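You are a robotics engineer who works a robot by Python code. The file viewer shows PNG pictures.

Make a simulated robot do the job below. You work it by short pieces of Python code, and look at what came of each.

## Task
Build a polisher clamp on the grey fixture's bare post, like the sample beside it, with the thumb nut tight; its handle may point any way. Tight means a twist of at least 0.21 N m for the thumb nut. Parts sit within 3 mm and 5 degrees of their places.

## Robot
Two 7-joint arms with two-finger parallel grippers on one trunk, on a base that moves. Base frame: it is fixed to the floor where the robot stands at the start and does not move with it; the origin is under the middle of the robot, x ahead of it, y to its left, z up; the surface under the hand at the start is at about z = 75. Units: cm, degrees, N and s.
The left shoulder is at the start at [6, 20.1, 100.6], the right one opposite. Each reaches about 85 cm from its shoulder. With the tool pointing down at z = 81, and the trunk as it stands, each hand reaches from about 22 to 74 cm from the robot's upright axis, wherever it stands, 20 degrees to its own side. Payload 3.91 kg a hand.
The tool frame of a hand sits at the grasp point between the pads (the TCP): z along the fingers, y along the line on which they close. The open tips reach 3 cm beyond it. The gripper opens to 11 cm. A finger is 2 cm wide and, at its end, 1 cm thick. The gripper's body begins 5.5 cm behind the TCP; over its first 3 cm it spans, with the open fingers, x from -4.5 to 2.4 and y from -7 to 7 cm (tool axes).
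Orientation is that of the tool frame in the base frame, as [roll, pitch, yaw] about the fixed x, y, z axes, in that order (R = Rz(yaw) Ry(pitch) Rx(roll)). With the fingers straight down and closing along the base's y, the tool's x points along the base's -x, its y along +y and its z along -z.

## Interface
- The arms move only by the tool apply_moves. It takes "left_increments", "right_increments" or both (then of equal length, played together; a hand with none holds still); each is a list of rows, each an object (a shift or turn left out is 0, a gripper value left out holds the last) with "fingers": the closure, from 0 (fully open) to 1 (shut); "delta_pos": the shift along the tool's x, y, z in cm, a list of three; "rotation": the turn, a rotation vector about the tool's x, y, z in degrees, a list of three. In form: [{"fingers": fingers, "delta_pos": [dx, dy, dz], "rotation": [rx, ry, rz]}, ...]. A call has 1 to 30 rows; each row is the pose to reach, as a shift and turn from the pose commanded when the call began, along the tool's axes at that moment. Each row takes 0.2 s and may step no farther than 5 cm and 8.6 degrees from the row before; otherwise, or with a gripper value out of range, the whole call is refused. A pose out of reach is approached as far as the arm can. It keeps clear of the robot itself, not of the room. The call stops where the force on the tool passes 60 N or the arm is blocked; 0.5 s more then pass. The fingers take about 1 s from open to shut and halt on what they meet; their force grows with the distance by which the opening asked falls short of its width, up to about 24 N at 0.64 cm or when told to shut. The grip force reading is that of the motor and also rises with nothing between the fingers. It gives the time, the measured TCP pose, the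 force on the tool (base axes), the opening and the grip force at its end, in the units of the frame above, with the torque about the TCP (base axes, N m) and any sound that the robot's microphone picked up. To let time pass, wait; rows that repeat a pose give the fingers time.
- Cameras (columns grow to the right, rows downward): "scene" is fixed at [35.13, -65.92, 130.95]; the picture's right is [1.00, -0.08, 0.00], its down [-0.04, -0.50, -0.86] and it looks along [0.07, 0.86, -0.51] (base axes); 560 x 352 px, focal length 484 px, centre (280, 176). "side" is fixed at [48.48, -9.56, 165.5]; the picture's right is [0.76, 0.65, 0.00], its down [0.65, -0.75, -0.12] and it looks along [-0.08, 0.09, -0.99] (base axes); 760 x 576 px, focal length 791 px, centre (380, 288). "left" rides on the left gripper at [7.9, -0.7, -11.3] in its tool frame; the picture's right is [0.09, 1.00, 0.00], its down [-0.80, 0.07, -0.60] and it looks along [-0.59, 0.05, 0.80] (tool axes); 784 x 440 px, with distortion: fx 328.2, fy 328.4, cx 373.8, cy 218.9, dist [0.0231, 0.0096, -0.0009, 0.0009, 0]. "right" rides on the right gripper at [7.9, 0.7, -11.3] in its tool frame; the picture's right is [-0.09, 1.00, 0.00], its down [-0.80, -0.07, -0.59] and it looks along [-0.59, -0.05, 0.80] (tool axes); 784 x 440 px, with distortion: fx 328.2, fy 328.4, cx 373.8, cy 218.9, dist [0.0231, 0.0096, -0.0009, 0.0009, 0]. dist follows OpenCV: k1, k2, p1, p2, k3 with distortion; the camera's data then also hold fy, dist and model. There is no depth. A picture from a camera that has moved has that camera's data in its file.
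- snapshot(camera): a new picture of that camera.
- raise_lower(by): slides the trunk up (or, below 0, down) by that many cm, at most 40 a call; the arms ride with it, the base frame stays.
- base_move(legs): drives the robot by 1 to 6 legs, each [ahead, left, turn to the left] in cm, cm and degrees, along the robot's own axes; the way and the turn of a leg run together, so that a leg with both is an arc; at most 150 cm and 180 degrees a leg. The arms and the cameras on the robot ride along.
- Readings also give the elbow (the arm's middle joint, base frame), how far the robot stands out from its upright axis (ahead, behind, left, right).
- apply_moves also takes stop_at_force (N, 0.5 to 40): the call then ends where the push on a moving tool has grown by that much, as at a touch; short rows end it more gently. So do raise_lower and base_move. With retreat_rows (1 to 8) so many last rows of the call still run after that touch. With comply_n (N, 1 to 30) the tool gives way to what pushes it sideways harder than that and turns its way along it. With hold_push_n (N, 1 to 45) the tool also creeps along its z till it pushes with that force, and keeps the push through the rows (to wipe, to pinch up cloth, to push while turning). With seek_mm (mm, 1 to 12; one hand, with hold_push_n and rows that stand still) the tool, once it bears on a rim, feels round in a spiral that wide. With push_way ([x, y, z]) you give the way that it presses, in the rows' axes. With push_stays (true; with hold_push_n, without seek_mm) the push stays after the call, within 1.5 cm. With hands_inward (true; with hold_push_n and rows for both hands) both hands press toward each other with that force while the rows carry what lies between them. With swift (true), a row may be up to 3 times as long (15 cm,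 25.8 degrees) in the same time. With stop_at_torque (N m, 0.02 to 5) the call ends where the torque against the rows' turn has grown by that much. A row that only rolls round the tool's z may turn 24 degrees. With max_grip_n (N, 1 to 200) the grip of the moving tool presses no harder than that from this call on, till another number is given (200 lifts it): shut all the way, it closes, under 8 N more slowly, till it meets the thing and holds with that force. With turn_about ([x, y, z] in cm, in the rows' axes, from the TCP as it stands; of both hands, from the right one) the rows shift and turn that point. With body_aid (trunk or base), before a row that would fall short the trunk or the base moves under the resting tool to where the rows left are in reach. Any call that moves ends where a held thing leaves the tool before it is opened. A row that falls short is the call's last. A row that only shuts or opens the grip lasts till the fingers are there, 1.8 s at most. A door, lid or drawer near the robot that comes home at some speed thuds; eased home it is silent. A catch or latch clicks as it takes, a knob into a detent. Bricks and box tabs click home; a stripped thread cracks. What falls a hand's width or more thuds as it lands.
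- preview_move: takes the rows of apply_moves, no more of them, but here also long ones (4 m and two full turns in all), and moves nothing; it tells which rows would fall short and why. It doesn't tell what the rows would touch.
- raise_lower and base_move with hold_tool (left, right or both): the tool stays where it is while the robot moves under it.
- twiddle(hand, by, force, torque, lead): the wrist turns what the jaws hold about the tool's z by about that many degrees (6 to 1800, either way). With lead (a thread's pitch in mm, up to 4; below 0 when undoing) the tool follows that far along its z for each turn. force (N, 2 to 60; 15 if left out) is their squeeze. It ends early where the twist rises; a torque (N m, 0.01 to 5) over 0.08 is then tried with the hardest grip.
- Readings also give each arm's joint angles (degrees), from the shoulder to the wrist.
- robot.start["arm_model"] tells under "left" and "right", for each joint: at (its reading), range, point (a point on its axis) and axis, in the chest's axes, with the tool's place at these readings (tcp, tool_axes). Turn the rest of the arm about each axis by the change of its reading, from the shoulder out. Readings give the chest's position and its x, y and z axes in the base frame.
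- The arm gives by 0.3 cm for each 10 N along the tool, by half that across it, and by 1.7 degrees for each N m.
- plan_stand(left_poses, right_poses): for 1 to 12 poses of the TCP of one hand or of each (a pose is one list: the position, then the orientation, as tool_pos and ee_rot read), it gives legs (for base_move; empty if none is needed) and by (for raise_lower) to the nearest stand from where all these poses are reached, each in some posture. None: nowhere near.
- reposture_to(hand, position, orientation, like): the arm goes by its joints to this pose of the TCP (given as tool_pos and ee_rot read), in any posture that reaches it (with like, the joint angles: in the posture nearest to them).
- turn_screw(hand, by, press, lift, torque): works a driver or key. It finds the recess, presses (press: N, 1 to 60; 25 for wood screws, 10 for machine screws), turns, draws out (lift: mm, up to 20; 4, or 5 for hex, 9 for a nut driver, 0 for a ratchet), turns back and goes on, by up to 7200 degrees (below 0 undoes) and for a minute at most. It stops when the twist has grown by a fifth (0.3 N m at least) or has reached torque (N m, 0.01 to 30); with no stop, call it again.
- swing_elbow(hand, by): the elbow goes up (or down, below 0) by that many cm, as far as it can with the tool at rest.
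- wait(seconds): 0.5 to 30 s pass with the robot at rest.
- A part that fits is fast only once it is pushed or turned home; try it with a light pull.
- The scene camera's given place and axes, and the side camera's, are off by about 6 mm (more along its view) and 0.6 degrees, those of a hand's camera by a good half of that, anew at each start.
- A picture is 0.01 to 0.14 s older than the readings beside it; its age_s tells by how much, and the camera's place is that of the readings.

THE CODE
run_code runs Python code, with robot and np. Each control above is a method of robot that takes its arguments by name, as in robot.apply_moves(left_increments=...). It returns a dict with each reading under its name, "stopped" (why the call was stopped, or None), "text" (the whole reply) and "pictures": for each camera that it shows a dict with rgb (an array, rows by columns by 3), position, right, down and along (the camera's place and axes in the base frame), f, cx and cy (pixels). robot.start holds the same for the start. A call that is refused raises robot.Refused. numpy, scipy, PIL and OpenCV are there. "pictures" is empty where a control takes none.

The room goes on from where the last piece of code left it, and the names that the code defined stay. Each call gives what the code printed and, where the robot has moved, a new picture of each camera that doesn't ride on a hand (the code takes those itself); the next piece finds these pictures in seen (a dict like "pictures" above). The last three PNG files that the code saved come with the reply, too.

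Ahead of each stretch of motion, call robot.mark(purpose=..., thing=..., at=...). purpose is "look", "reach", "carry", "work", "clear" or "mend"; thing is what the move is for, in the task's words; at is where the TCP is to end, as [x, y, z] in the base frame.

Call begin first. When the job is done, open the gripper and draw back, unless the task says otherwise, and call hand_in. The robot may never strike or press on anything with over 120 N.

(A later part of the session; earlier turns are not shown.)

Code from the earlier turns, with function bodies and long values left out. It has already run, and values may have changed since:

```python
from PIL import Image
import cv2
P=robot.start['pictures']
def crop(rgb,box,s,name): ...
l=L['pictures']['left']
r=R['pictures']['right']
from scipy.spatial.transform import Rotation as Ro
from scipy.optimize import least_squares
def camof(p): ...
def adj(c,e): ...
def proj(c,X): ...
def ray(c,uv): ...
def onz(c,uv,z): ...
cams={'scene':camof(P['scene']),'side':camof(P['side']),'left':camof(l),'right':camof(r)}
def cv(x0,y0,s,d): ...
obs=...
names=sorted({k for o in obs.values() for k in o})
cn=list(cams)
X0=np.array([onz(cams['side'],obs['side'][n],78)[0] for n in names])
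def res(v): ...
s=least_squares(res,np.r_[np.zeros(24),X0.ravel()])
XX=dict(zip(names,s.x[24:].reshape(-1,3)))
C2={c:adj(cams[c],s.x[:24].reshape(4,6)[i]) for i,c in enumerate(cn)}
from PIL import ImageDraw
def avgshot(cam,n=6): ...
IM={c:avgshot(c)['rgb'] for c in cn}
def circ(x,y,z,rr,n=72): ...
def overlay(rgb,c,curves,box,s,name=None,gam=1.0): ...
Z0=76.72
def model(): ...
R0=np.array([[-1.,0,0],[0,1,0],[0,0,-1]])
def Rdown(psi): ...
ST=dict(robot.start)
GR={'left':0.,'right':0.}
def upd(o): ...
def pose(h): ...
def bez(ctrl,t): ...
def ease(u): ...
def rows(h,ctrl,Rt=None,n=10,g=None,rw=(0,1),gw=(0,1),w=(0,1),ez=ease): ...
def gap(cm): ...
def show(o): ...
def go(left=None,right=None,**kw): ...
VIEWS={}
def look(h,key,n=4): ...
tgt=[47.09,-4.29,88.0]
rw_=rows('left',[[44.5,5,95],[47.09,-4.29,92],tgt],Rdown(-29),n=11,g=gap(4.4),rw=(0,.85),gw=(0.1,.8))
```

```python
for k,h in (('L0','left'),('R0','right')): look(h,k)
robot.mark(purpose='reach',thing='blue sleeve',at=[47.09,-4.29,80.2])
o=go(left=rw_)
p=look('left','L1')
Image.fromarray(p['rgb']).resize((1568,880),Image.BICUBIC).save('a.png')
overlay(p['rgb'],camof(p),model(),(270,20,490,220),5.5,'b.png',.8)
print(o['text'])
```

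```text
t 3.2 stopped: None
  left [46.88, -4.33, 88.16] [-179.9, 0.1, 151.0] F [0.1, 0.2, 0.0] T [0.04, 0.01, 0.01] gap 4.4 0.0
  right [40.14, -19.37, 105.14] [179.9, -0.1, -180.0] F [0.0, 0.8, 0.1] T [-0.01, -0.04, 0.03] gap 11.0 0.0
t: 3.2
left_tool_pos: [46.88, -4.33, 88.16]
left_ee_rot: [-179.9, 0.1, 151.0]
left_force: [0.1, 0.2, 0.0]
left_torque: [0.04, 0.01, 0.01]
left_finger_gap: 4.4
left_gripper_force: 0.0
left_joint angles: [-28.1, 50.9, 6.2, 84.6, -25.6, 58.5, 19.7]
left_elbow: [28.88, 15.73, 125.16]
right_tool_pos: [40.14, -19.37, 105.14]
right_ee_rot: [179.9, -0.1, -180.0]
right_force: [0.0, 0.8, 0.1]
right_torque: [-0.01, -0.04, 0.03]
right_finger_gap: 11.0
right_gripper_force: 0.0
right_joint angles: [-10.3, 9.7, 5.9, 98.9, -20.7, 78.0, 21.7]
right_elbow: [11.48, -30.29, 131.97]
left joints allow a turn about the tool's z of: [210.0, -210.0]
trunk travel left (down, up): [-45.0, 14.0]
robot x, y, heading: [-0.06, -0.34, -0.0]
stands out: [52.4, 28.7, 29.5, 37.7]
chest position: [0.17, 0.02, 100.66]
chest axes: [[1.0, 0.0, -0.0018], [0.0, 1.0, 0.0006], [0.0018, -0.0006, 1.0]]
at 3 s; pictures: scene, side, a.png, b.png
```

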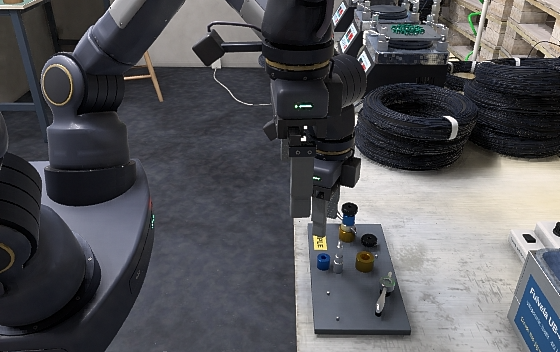

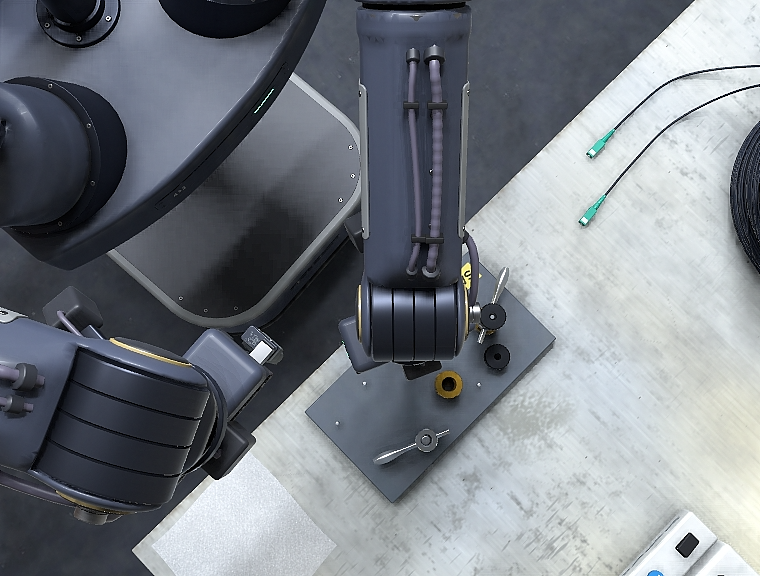

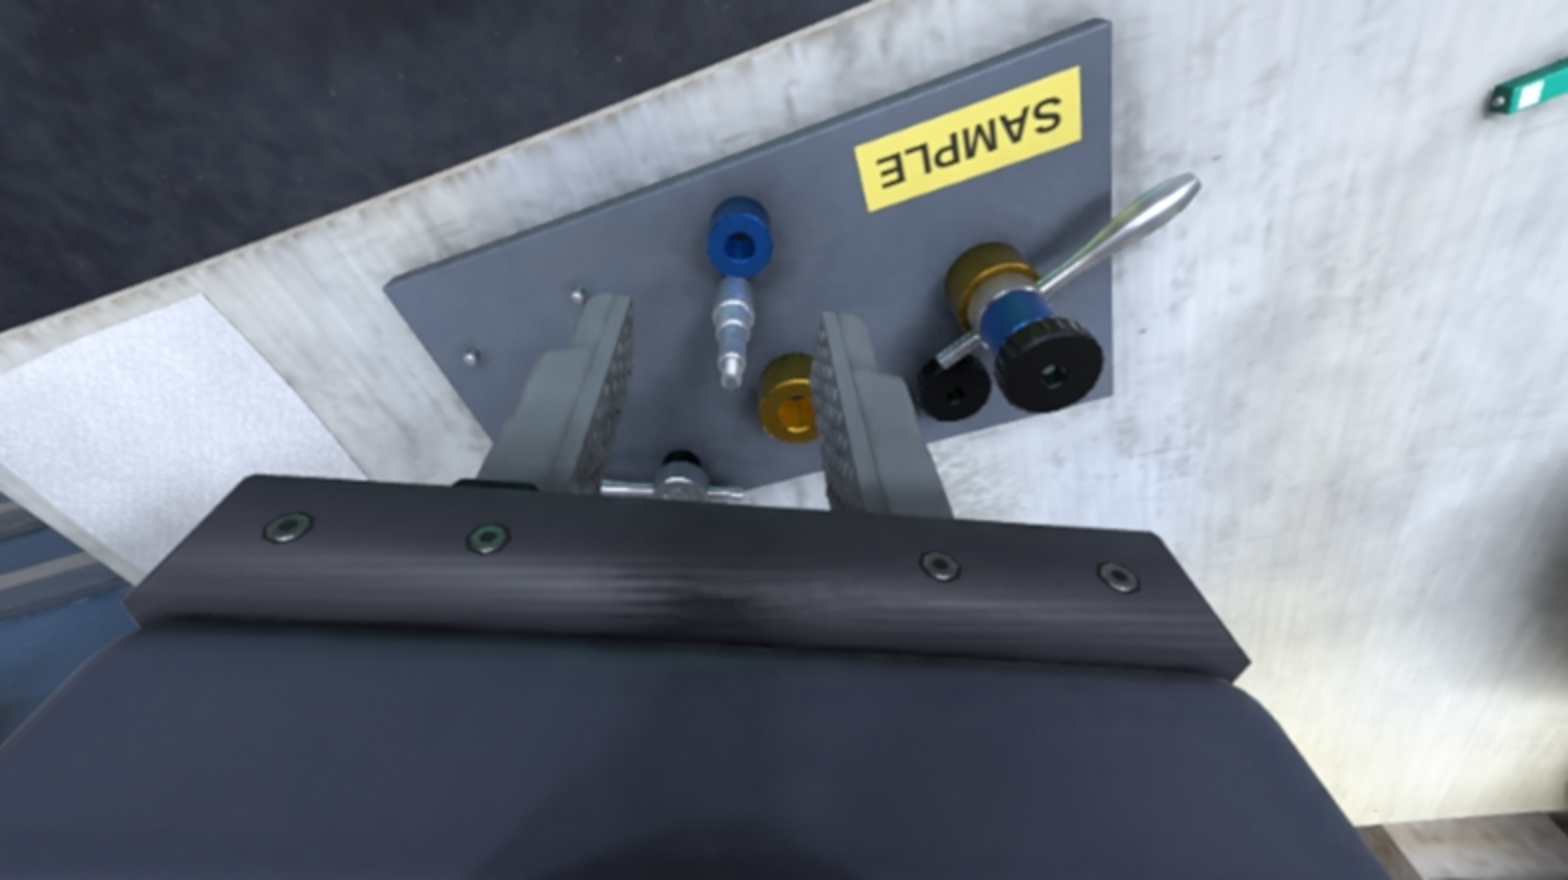

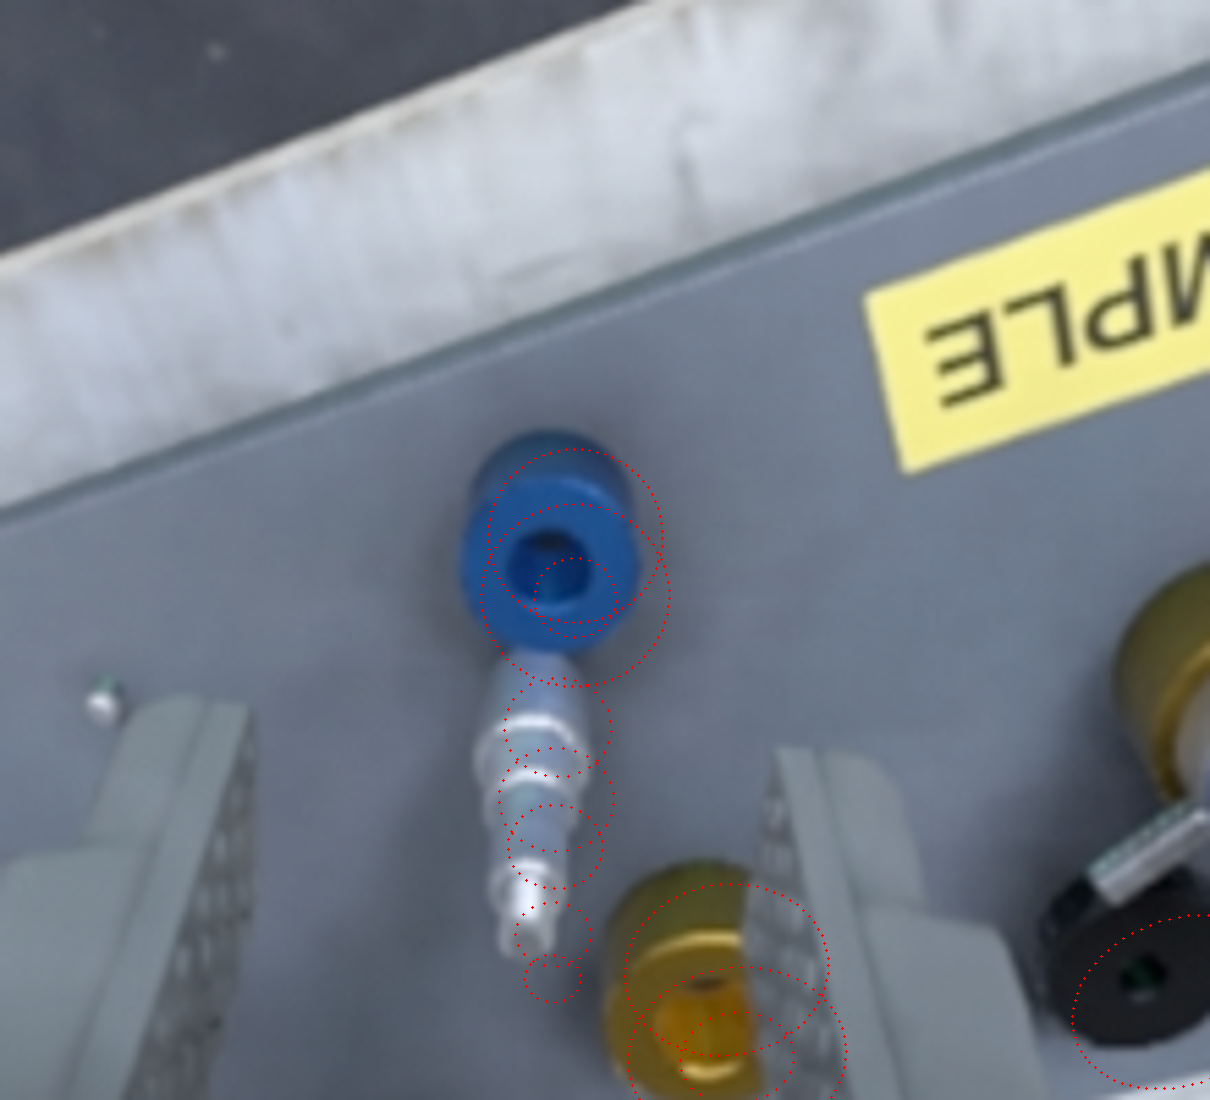

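```python
for k,p in VIEWS.items():
    pp,Rr=p['pose']; c=camof(p)
    print(k,p['position'],Rr.T@(c['t']-pp),(c['R']@Rr).ravel())
p=VIEWS['L1']
crop(p['rgb'],(400,0,620,220),6,'a.png')
crop(p['rgb'],(180,80,420,260),6,'b.png')
```

```text
L0 [ 35.49   8.83 115.27] [  8.12  -0.7  -11.22] [ 0.089  0.996 -0.001 -0.801  0.071 -0.594 -0.591  0.053  0.805]
R0 [ 32.36 -18.69 116.42] [  7.92    0.62  -11.286] [-0.088  0.996  0.001 -0.8   -0.07  -0.596 -0.593 -0.053  0.803]
L1 [39.8  -1.06 99.23] [  7.758  -0.592 -11.083] [ 0.09   0.996  0.001 -0.801  0.073 -0.594 -0.592  0.053  0.804]
at 3 s; pictures: a.png, b.png
```

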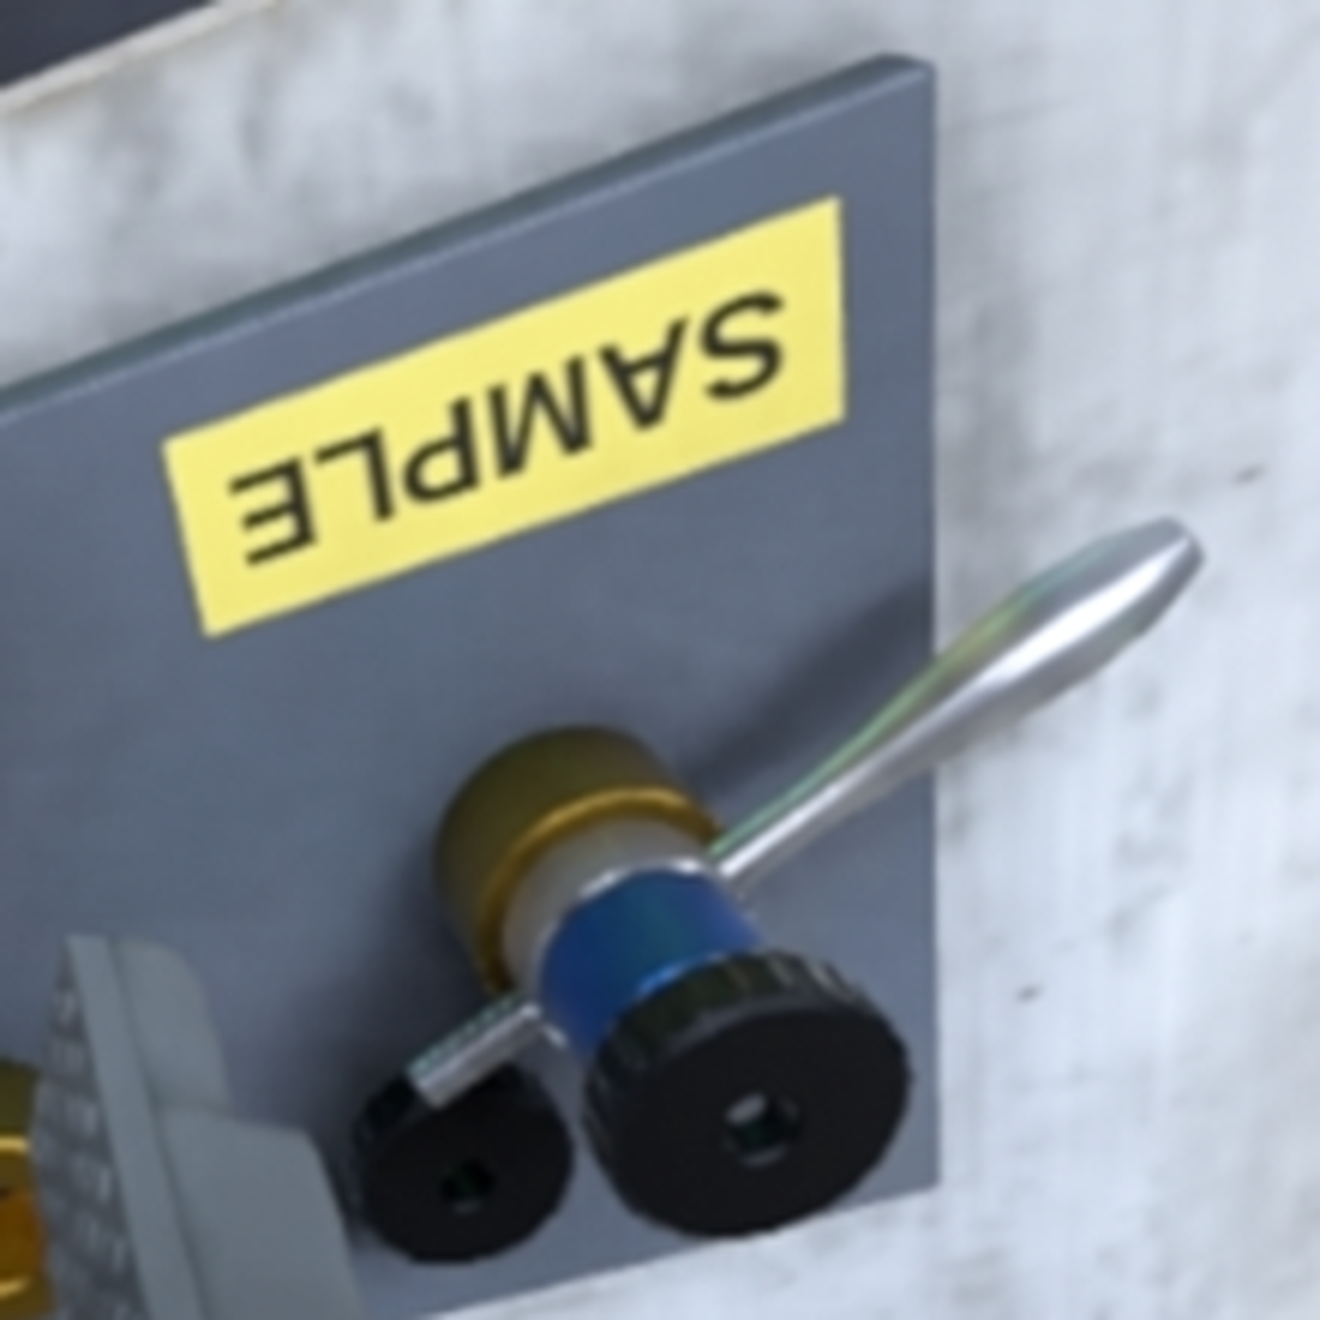

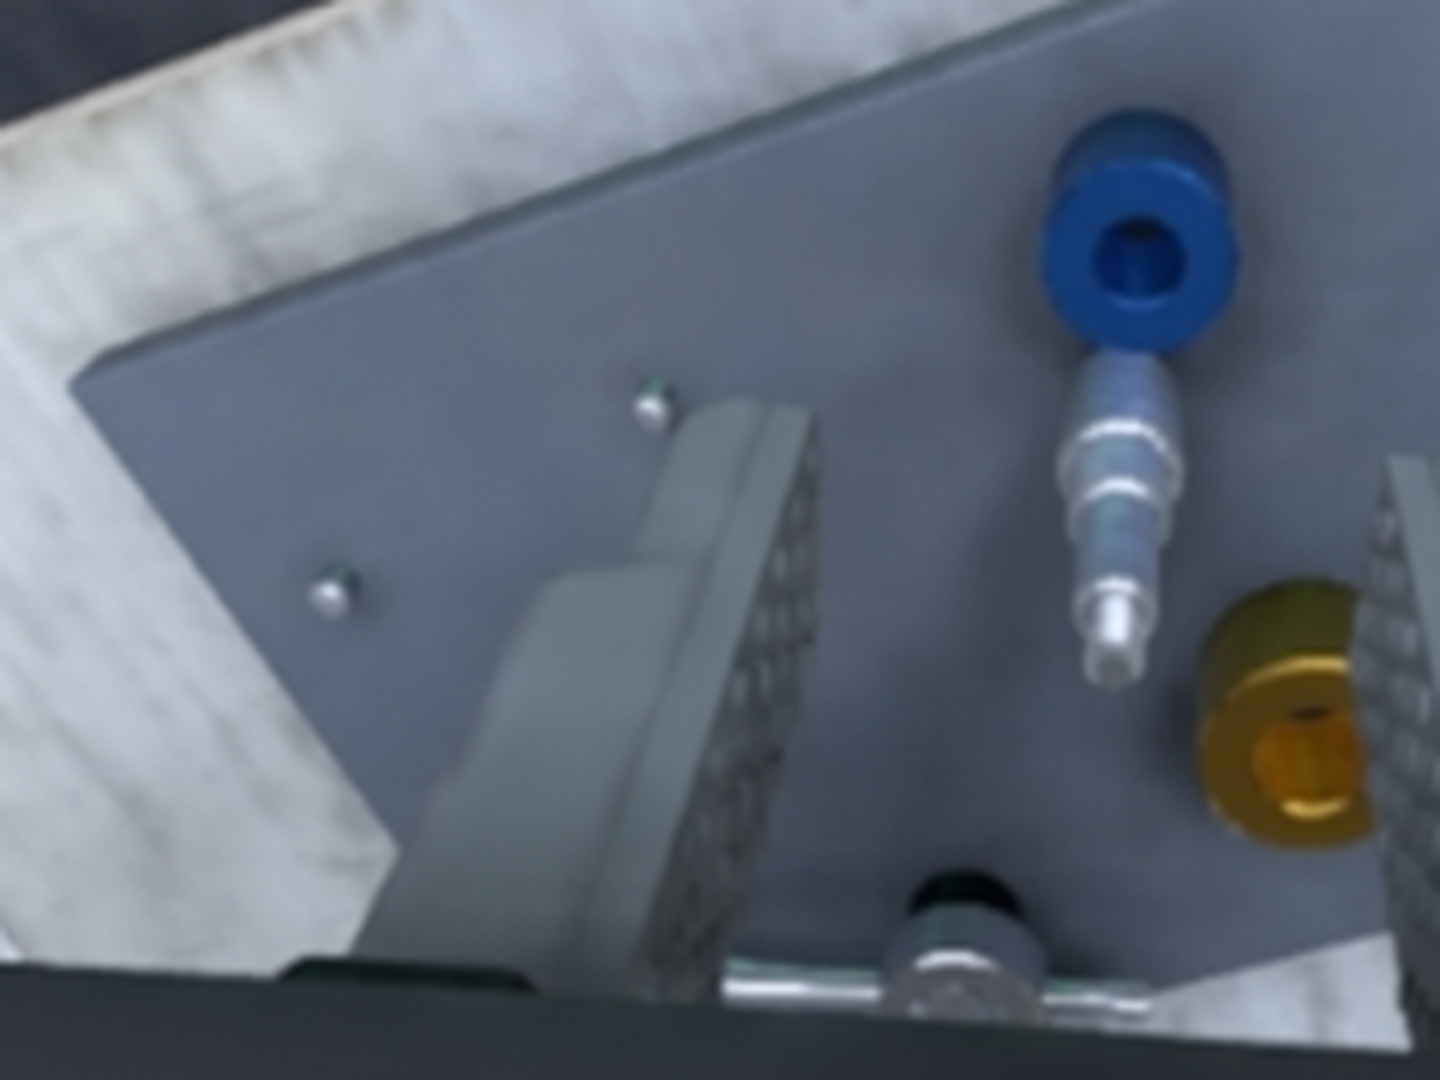

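```python
q=robot.snapshot(camera='right')['pictures']['right']; print(q['position'],q['along'],VIEWS['R0']['position'],VIEWS['R0']['along'])
cams['L1']=camof(VIEWS['L1'])
obs['L1']={**cv(400,0,6,dict(A=(935,70),B=(941,1183),l1=(839,197),l2=(845,417),l3=(207,638),l4=(162,441),nut=(468,1186),snut=(762,1127))),
 **cv(180,80,6,dict(D=(69,386),p1=(330,597),p2=(652,409),blue=(1139,257),post=(1113,662),brass=(1313,762)))}
grp={'scene':0,'side':1,'left':2,'right':3,'L1':2}
def bundle():
    names=sorted({k for o in obs.values() for k in o}); vs=list(obs); nv=len(vs)
    X0=np.array([XX[n] if n in XX else [50,0,78] for n in names])
    def cc_(v,i,c): return adj(adj(cams[c],v[:24].reshape(4,6)[grp[c]]),v[24:24+6*nv].reshape(nv,6)[i])
    def res(v):
        E=v[:24].reshape(4,6); D=v[24:24+6*nv].reshape(nv,6); X=v[24+6*nv:].reshape(-1,3); out=[]
        for i,c in enumerate(vs):
            cc=cc_(v,i,c); ks=list(obs[c])
            out+=list(((proj(cc,X[[names.index(n) for n in ks]])-np.array([obs[c][n] for n in ks]))/0.45).ravel())
            out+=list(D[i,:3]/0.04)+list(D[i,3:]/0.06)
        for g in range(4):
            k=1 if g<2 else .6
            out+=list(E[g,:3]/(0.4*k))+list(E[g,3:]/(0.4*k))
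        zs=[X[names.index(n),2] for n in 'A B C D l1 l2 l3 l4'.split()]
        out+=list((np.array(zs)-np.mean(zs))/0.03)
        return np.array(out)
    s=least_squares(res,np.r_[np.zeros(24+6*nv),X0.ravel()],loss='soft_l1',f_scale=2)
    cov=np.linalg.inv(s.jac.T@s.jac); sd=np.sqrt(np.diag(cov))[24+6*nv:].reshape(-1,3)
    print('cost',s.cost); print(s.x[:24].reshape(4,6)); print(s.x[24:24+6*nv].reshape(nv,6))
    X=dict(zip(names,s.x[24+6*nv:].reshape(-1,3)))
    for i,n in enumerate(names): print(n,X[n],sd[i])
    return X,{c:cc_(s.x,i,c) for i,c in enumerate(vs)},s.x[:24].reshape(4,6)
XX,C2,EE=bundle()
Z0=np.mean([XX[n][2] for n in 'A B C D l1 l2 l3 l4'.split()])
overlay(VIEWS['L1']['rgb'],C2['L1'],model(),(320,80,440,230),8,'b.png',.8)
```

```text
[ 32.23 -18.59 116.52] [ 0.59  -0.052 -0.806] [ 32.36 -18.69 116.42] [ 0.592 -0.053 -0.804]
cost 32.15680903220813
[[-0.11   0.439 -0.002 -0.042  0.008  0.318]
 [-0.014 -0.085  0.02   0.244  0.224  0.06 ]
 [ 0.181  0.281 -0.274  0.027 -0.238 -0.022]
 [-0.346 -0.26   0.096 -0.283  0.326  0.105]]
[[-0.    -0.001  0.     0.005  0.005  0.001]
 [-0.001  0.004 -0.    -0.001  0.     0.007]
 [-0.004  0.009  0.007  0.008  0.001  0.027]
 [-0.008 -0.006  0.003 -0.015  0.017  0.006]
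 [ 0.009 -0.002 -0.013 -0.006 -0.014 -0.028]]
A [46.073  8.175 76.343] [0.162 0.158 0.254]
B [59.906  7.038 76.341] [0.196 0.175 0.254]
C [ 57.67  -18.717  76.355] [0.187 0.168 0.253]
D [ 43.88  -17.559  76.353] [0.152 0.153 0.253]
blue [47.043 -4.308 78.345] [0.158 0.146 0.253]
brass [53.919 -4.908 78.629] [0.175 0.154 0.255]
hub [ 55.878 -11.094  78.643] [0.179 0.158 0.255]
l1 [46.843  7.227 76.353] [0.162 0.157 0.254]
l2 [49.036  7.049 76.361] [0.167 0.159 0.254]
l3 [48.459  0.023 76.367] [0.162 0.151 0.254]
l4 [46.23   0.199 76.348] [0.158 0.148 0.254]
nut [56.068  0.943 77.911] [0.184 0.161 0.261]
p1 [ 47.413 -16.139  76.847] [0.159 0.153 0.255]
p2 [ 46.851 -10.843  76.849] [0.157 0.148 0.256]
p3 [56.549 -2.645 76.891] [0.183 0.161 0.266]
post [49.326 -5.576 82.592] [0.162 0.146 0.242]
snut [52.579  3.213 83.246] [0.171 0.155 0.238]
at 3 s; pictures: b.png
```

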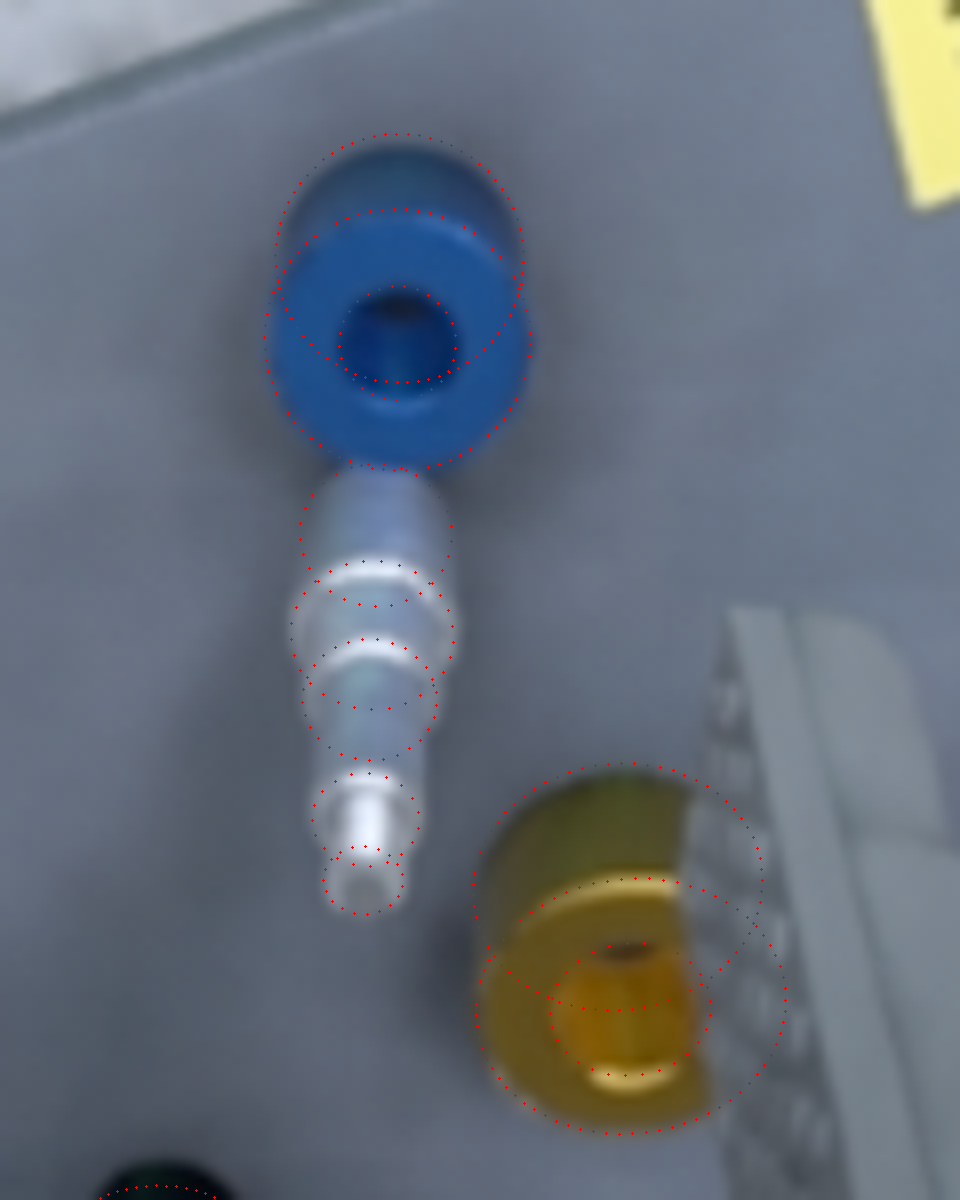

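```python
def tile(items,name,s=12,hw=20,gam=.8):
    ims=[]
    for rgb,(u,v) in items:
        im=Image.fromarray((255*(rgb/255.)**gam).astype(np.uint8)).crop((u-hw,v-hw,u+hw,v+hw)).resize((2*hw*s,2*hw*s),Image.BICUBIC); ims.append(np.array(im))
    while len(ims)%3: ims.append(np.zeros_like(ims[0]))
    Image.fromarray(np.vstack([np.hstack(ims[i:i+3]) for i in range(0,len(ims),3)])).save(name)
tile([(VIEWS['L0']['rgb'],(240,150)),(VIEWS['R0']['rgb'],(260,180)),(VIEWS['L1']['rgb'],(310,155)),(VIEWS['L0']['rgb'],(480,170)),(VIEWS['R0']['rgb'],(510,160)),(VIEWS['L1']['rgb'],(415,165))],'a.png')
```

```text
at 3 s; pictures: a.png
```

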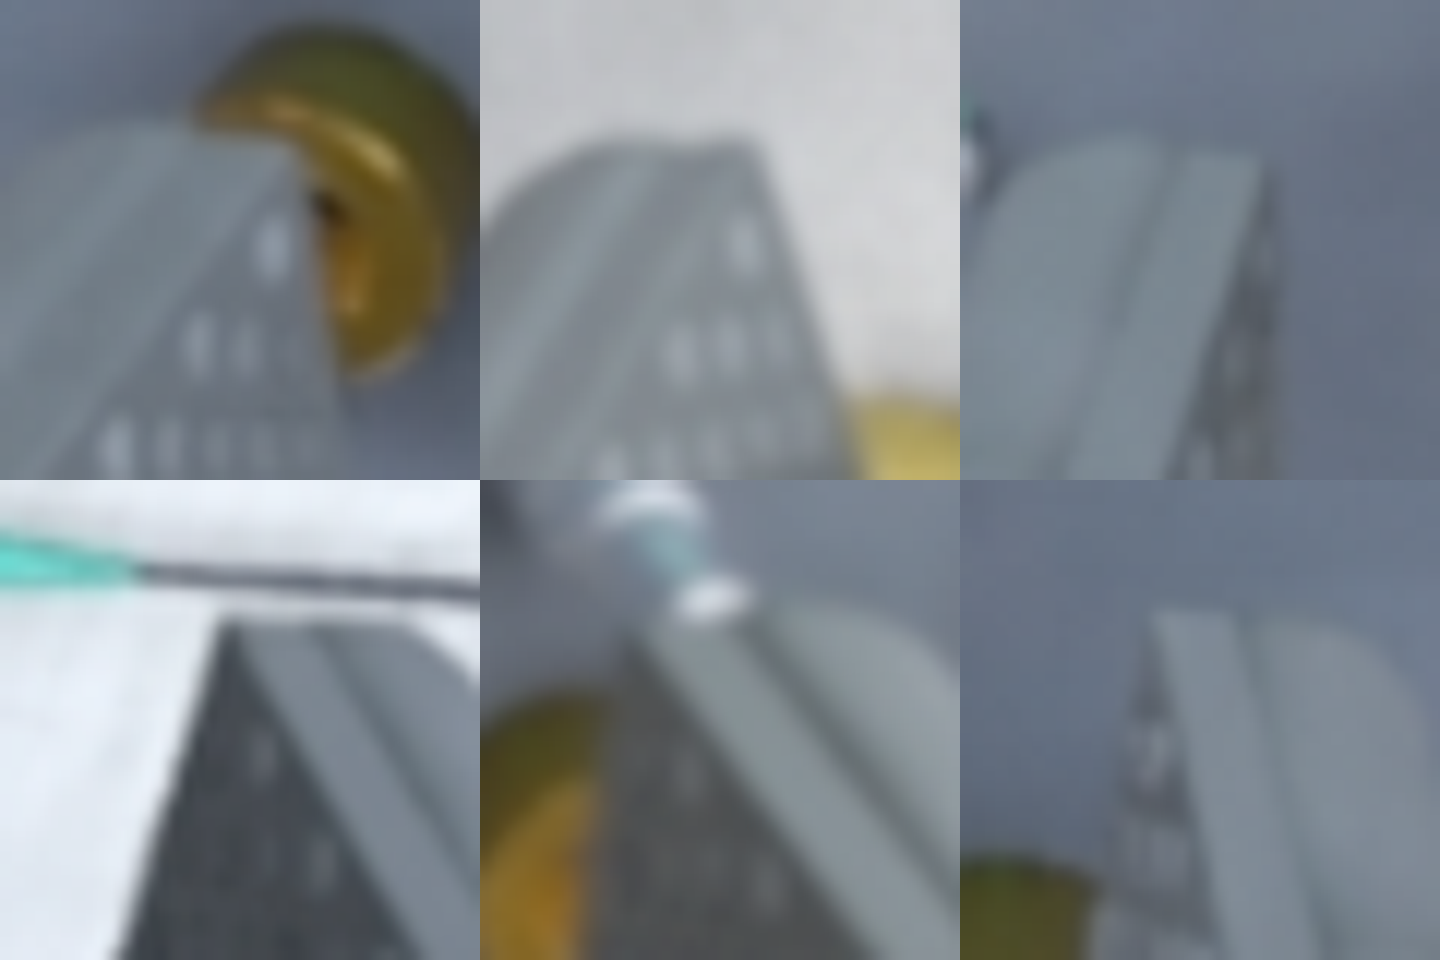

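```python
MP={'left':np.array([7.9,-0.7,-11.3]),'right':np.array([7.9,0.7,-11.3])}
MR={'left':camof(VIEWS['L0'])['R']@Rdown(0),'right':camof(VIEWS['R0'])['R']@Rdown(0)}
def handcam(h,p,Rt):
    c=camof(VIEWS['L0']); c['t']=p+Rt@MP[h]; c['R']=MR[h]@Rt.T; return c
def tcp_from_cam(h,pic,Rt): return np.array(pic['position'])-Rt@MP[h]
TP={'left':(np.array([43.495,9.52,104.05]),Rdown(0)),'L1':(np.array([46.975,-4.30,88.0]),Rdown(-29)),'right':(np.array([40.2,-19.34,105.15]),Rdown(0))}
HAND={'left':'left','L1':'left','right':'right'}
for k in TP: cams[k]=handcam(HAND[k],*TP[k])
FO=[('left',11,-1,(244.8,142.5)),('left',11,1,(478.5,161.7)),('right',11,-1,(263.2,171.3)),('right',11,1,(502.1,152.5)),('left',4.4,-1,(315.5,147.9)),('left',4.4,1,(410.8,155.7))]
def bundle(verbose=True):
    names=sorted({k for o in obs.values() for k in o}); vs=list(obs); nv=len(vs)
    X0=np.array([XX[n] if n in XX else [50,0,78] for n in names]); o0=27+6*nv
    def cc_(v,i,c): return adj(adj(cams[c],v[:24].reshape(4,6)[grp[c]]),v[27:o0].reshape(nv,6)[i])
    def res(v):
        E=v[:24].reshape(4,6); F=v[24:27]; D=v[27:o0].reshape(nv,6); X=v[o0:].reshape(-1,3); out=[]
        for i,c in enumerate(vs):
            cc=cc_(v,i,c); ks=list(obs[c])
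            out+=list(((proj(cc,X[[names.index(n) for n in ks]])-np.array([obs[c][n] for n in ks]))/0.45).ravel())
            out+=list(D[i,:3]/0.05)+list(D[i,3:]/0.1)
        for g in range(4):
            k=1 if g<2 else .6
            out+=list(E[g,:3]/(0.4*k))+list(E[g,3:]/(0.4*k))
        for h,g_,sg,uv in FO:
            cc=adj(handcam(h,np.zeros(3),np.eye(3)),E[2 if h=='left' else 3])
            out+=list((proj(cc,[1+F[0],sg*(g_/2+F[1]),3+F[2]])[0]-uv)/0.5)
        out+=list(F/[0.25,0.1,0.1])
        zs=[X[names.index(n),2] for n in 'A B C D l1 l2 l3 l4'.split()]
        out+=list((np.array(zs)-np.mean(zs))/0.03)
        return np.array(out)
    s=least_squares(res,np.r_[np.zeros(o0),X0.ravel()],loss='soft_l1',f_scale=2)
    cov=np.linalg.inv(s.jac.T@s.jac); sd=np.sqrt(np.diag(cov))[o0:].reshape(-1,3)
    print('cost',s.cost,'finger',s.x[24:27]); print(s.x[:24].reshape(4,6))
    for i,c in enumerate(vs): print(c,s.x[27:o0].reshape(nv,6)[i])
    X=dict(zip(names,s.x[o0:].reshape(-1,3)))
    for i,n in enumerate(names):
        if verbose or len(n)>2: print(n,X[n],sd[i])
    return X,{c:cc_(s.x,i,c) for i,c in enumerate(vs)},s.x[:24].reshape(4,6)
XX,C2,EE=bundle()
Z0=np.mean([XX[n][2] for n in 'A B C D l1 l2 l3 l4'.split()]); print(Z0)
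```

```text
cost 33.55713057364018 finger [-0.014  0.083 -0.021]
[[-0.062  0.428  0.005 -0.069 -0.054  0.301]
 [ 0.095 -0.103 -0.131  0.206  0.105  0.016]
 [ 0.514  0.282 -0.113  0.063 -0.142 -0.   ]
 [-0.304 -0.199  0.247 -0.208  0.214  0.048]]
side [ 0.001 -0.002 -0.002  0.012  0.006  0.001]
scene [-0.001  0.006  0.    -0.004 -0.003  0.018]
left [ 0.003 -0.001 -0.002 -0.02  -0.011 -0.002]
right [ 0.004 -0.008  0.006 -0.035  0.02  -0.02 ]
L1 [-0.003  0.013 -0.005  0.032 -0.01   0.02 ]
A [46.268  8.467 76.198] [0.129 0.075 0.166]
B [60.152  7.309 76.197] [0.148 0.082 0.166]
C [ 57.879 -18.537  76.209] [0.139 0.086 0.166]
D [ 44.039 -17.359  76.203] [0.124 0.077 0.164]
blue [47.229 -4.07  78.195] [0.124 0.06  0.166]
brass [54.126 -4.68  78.489] [0.133 0.068 0.17 ]
hub [ 56.088 -10.888  78.501] [0.134 0.074 0.172]
l1 [47.04   7.514 76.209] [0.129 0.072 0.166]
l2 [49.242  7.333 76.217] [0.131 0.073 0.166]
l3 [48.653  0.279 76.221] [0.128 0.064 0.165]
l4 [46.416  0.457 76.202] [0.126 0.063 0.165]
nut [56.291  1.19  77.775] [0.14  0.072 0.177]
p1 [ 47.588 -15.942  76.689] [0.125 0.074 0.167]
p2 [ 47.029 -10.627  76.692] [0.124 0.067 0.167]
p3 [56.77  -2.408 76.746] [0.138 0.075 0.184]
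post [49.517 -5.349 82.461] [0.124 0.061 0.159]
snut [52.789  3.467 83.131] [0.13  0.063 0.156]
76.20723160879433
at 3 s; pictures: none, as the robot has not moved
```

```python
EST={'left':TP['L1'],'right':TP['right']}
def meas(h): return np.array(ST[h+'_tool_pos'],float),Ro.from_euler('xyz',ST[h+'_ee_rot'],degrees=True).as_matrix()
def pose(h): return EST[h][0].copy(),EST[h][1].copy()
def go(left=None,right=None,**kw):
    a={}
    if left: a['left_increments']=left
    if right: a['right_increments']=right
    o=upd(robot.apply_moves(**a,**kw))
    for h,rr in(('left',left),('right',right)):
        if not rr: continue
        for x in rr:
            if 'fingers' in x: GR[h]=x['fingers']
        p0,Ra=EST[h]; x=rr[-1]
        if o['stopped'] is None and 'hold_push_n' not in kw and 'comply_n' not in kw:
            EST[h]=(p0+Ra@np.array(x.get('delta_pos',[0,0,0])),Ra@Ro.from_rotvec(x.get('rotation',[0,0,0]),degrees=True).as_matrix())
        else: EST[h]=meas(h)
    show(o); print('  est',EST['left'][0],EST['right'][0]); return o
robot.mark(purpose='reach',thing='blue sleeve',at=[47.23,-4.07,79.85])
o=go(left=rows('left',[[47.23,-4.07,85],[47.23,-4.07,79.85]],n=7))
p=look('left','L2'); print(tcp_from_cam('left',p,pose('left')[1]))
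c=adj(handcam('left',*pose('left')),EE[2])
overlay(p['rgb'],c,model(),(290,90,450,250),7,'a.png',.8)
Image.fromarray(p['rgb']).resize((1568,880),Image.BICUBIC).save('b.png')
```

```text
t 4.9 stopped: None
  left [47.13, -4.02, 79.77] [-179.9, 0.0, 151.0] F [0.7, -0.1, -0.9] T [0.01, 0.02, -0.03] gap 4.4 0.1
  right [40.14, -19.38, 105.14] [179.9, -0.1, -180.0] F [0.5, -1.1, 0.2] T [0.0, 0.03, 0.04] gap 11.0 0.0
  est [47.23 -4.07 79.85] [ 40.2  -19.34 105.15]
[47.139 -3.898 79.88 ]
at 5 s; pictures: scene, side, a.png, b.png
```

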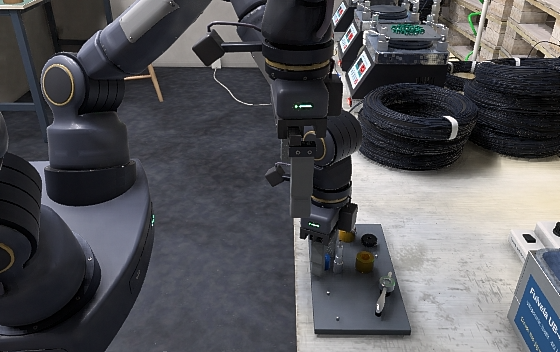

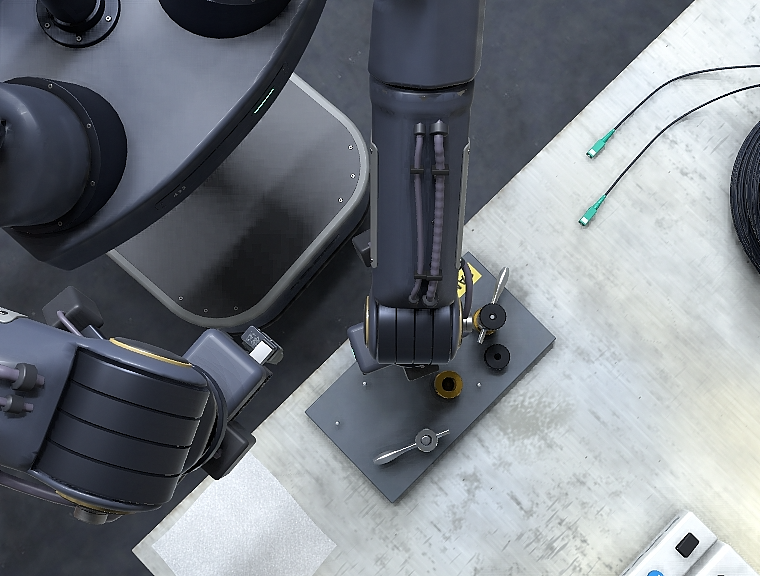

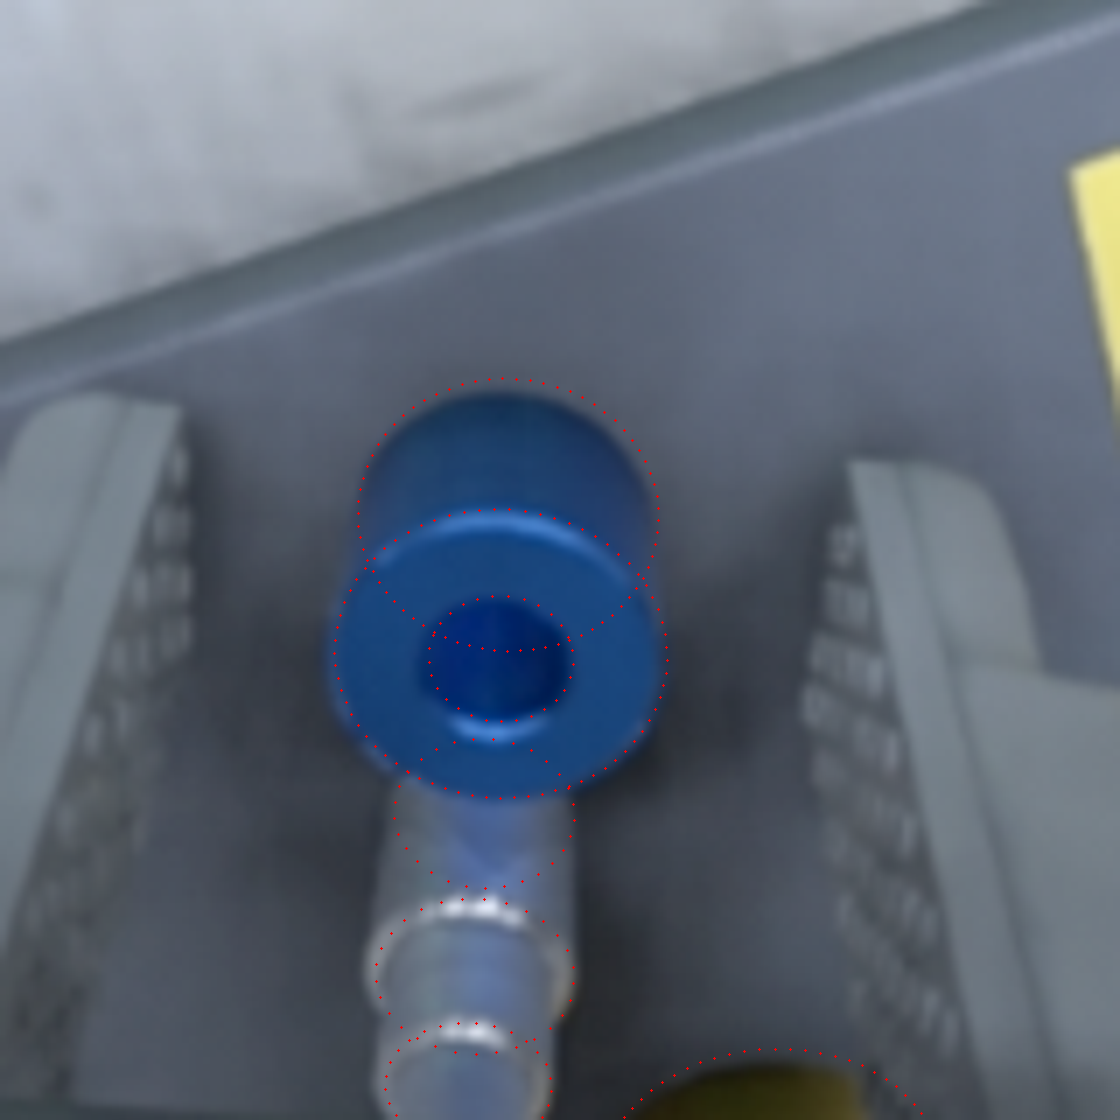

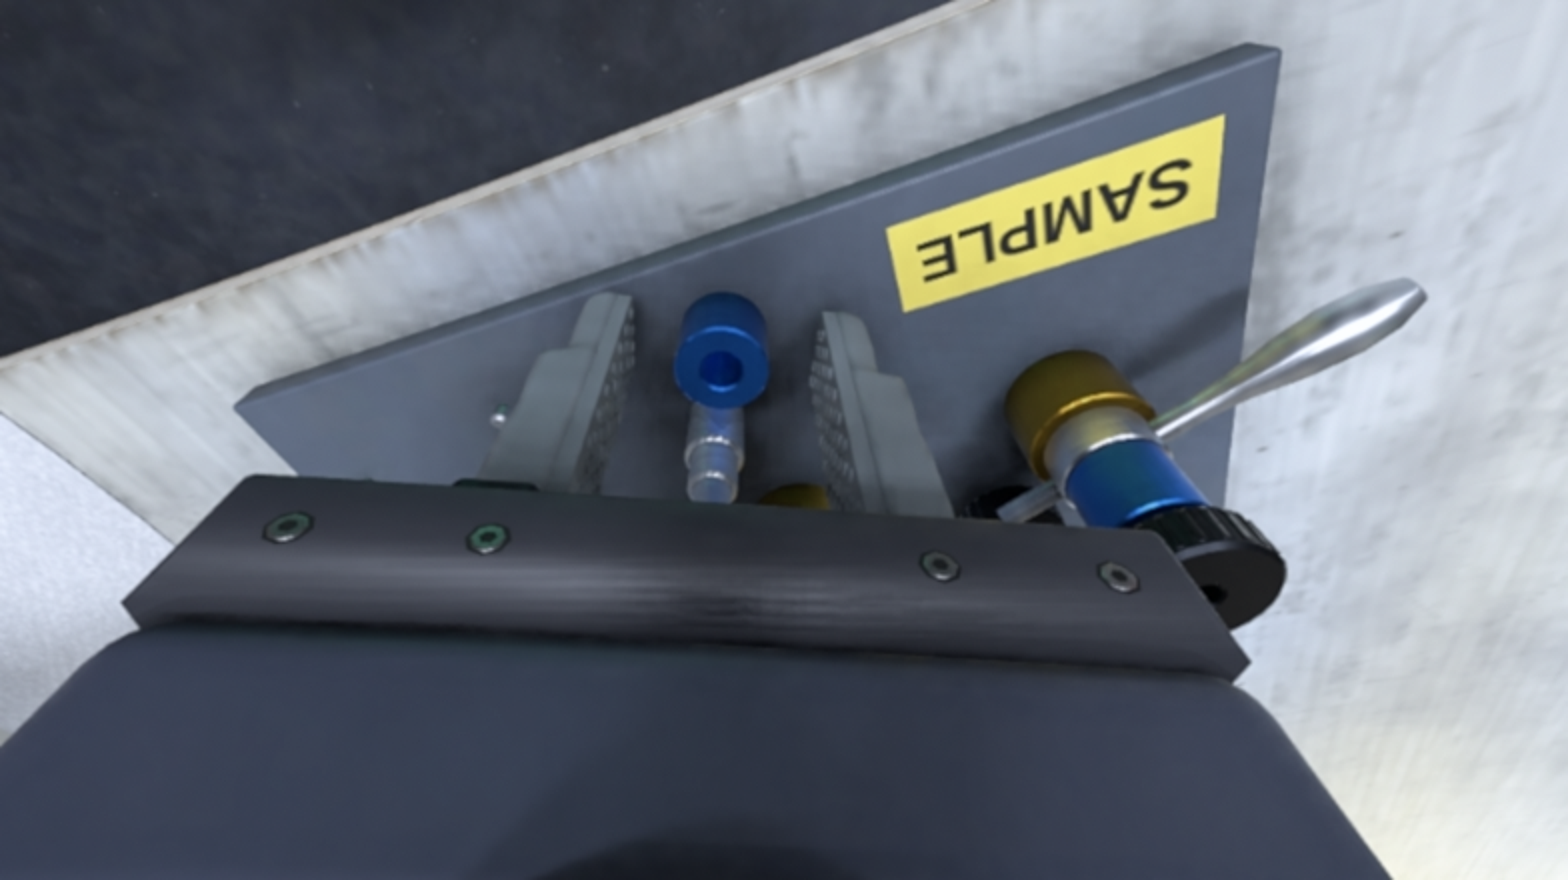

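```python
o=go(left=[{'fingers':1.0}])
p=look('left','L3')
c=adj(handcam('left',*pose('left')),EE[2])
overlay(p['rgb'],c,model(),(290,90,450,250),7,'a.png',.8)
# right hand path to above the brass ring, left hand out to its waiting place
bx,by=XX['brass'][:2]
rl=rows('left',[[47.23,-4.07,92],[46,2,94],[45,17,94]],n=15,w=(0,.75))
rr=rows('right',[[46,-16,96],[bx,by,93],[bx,by,87.5]],Rdown(0),n=15,g=gap(5.2),w=(.3,1),gw=(.3,.85))
print(robot.preview_move(left_increments=rl,right_increments=rr)['text'])
```

```text
t 6.1 stopped: None
  left [47.16, -4.04, 79.76] [-179.9, -0.1, 151.0] F [-0.1, -0.8, 0.0] T [-0.01, 0.01, -0.02] gap 2.11 24.3
  right [40.14, -19.38, 105.14] [179.9, -0.1, -180.0] F [-0.5, 0.0, 0.2] T [0.01, 0.01, 0.01] gap 11.0 0.0
  est [47.23 -4.07 79.85] [ 40.2  -19.34 105.15]
every row is in reach
at 6 s; pictures: scene, side, a.png
```

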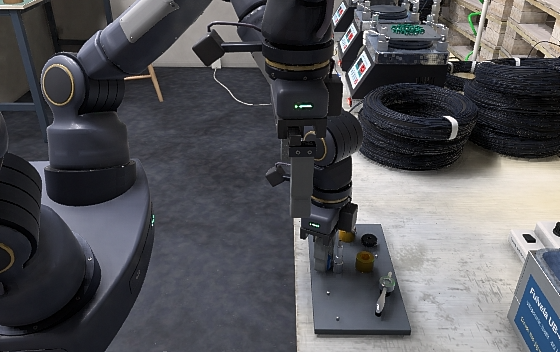

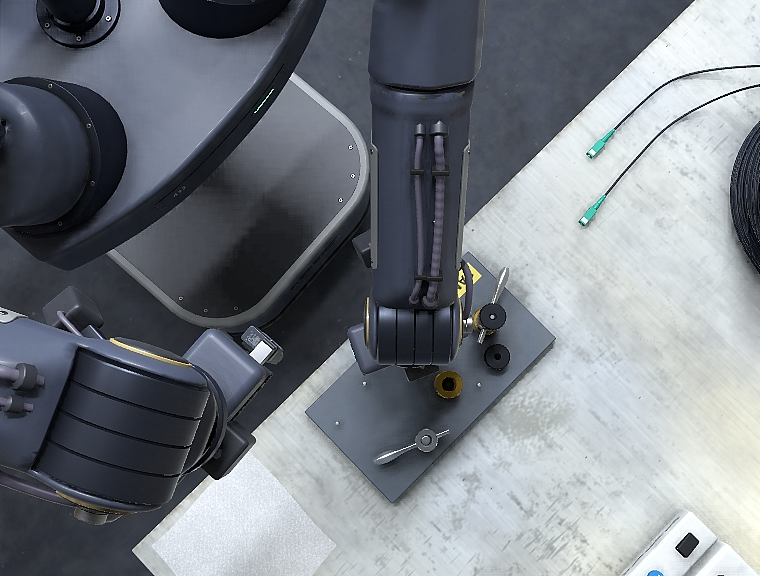

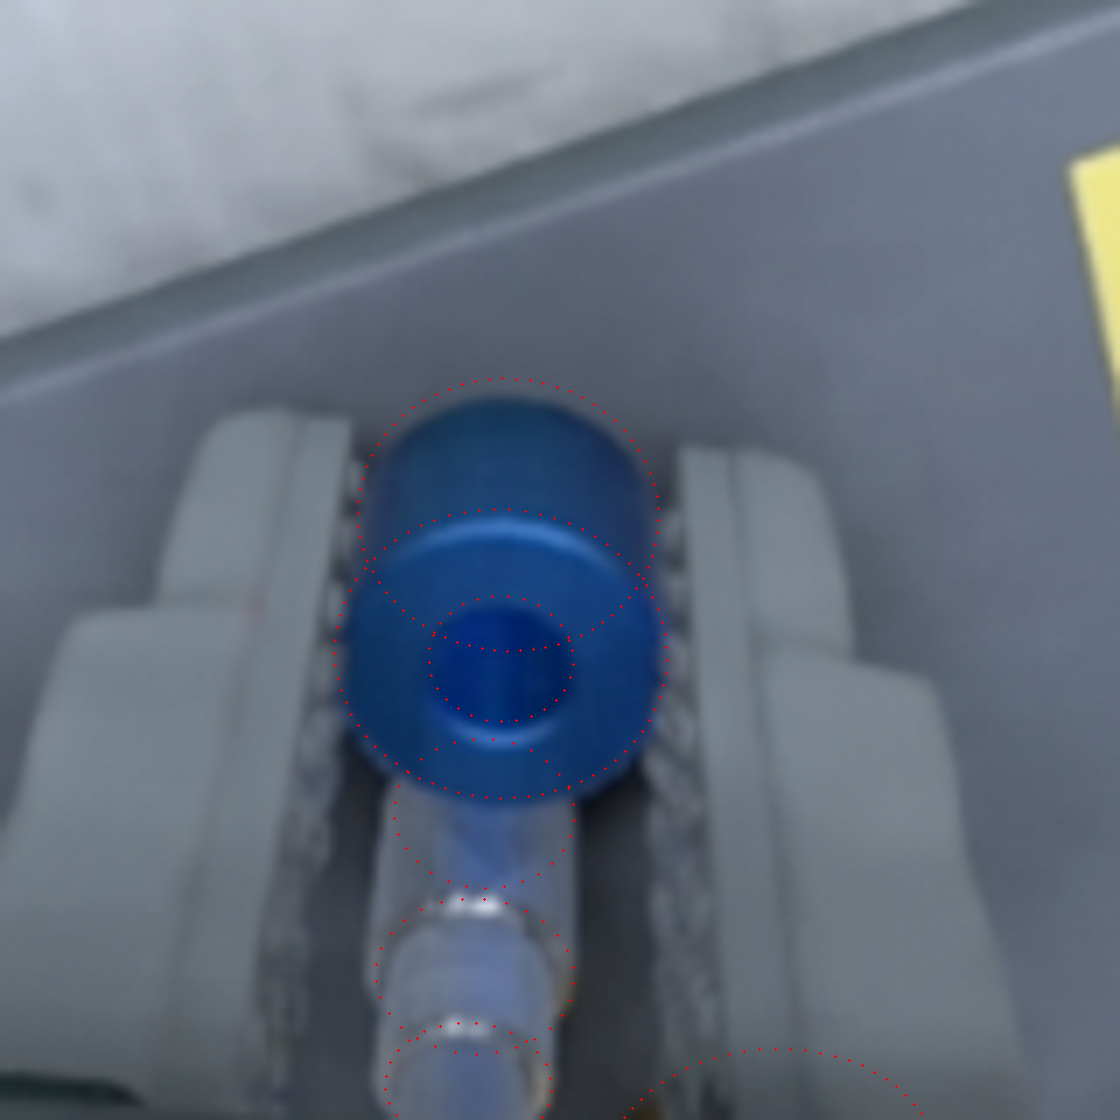

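```python
rr=rows('right',[[46,-16,96],[bx,by,93],[bx,by,87.5]],Rdown(0),n=15,g=gap(4.6),w=(.3,1),gw=(.3,.85))
robot.mark(purpose='reach',thing='brass ring (left hand lifts the blue sleeve out of its way)',at=[bx,by,79.9])
o=go(left=rl,right=rr)
p=look('right','R1'); print(tcp_from_cam('right',p,pose('right')[1]))
c=adj(handcam('right',*pose('right')),EE[3])
overlay(p['rgb'],c,model(),(260,20,480,250),5.5,'a.png',.8)
Image.fromarray(p['rgb']).resize((1568,880),Image.BICUBIC).save('b.png')
```

```text
t 10.3 stopped: None
  left [45.13, 17.07, 94.1] [-179.9, -0.1, 151.0] F [0.9, 0.3, 0.2] T [0.03, 0.01, 0.0] gap 2.11 24.2
  right [54.18, -4.69, 87.72] [179.9, 0.0, -179.9] F [-0.6, -0.3, 0.2] T [-0.03, 0.04, -0.02] gap 4.57 0.0
  est [45. 17. 94.] [54.126 -4.68  87.5  ]
[54.22 -4.64 87.74]
at 10 s; pictures: scene, side, a.png, b.png
```

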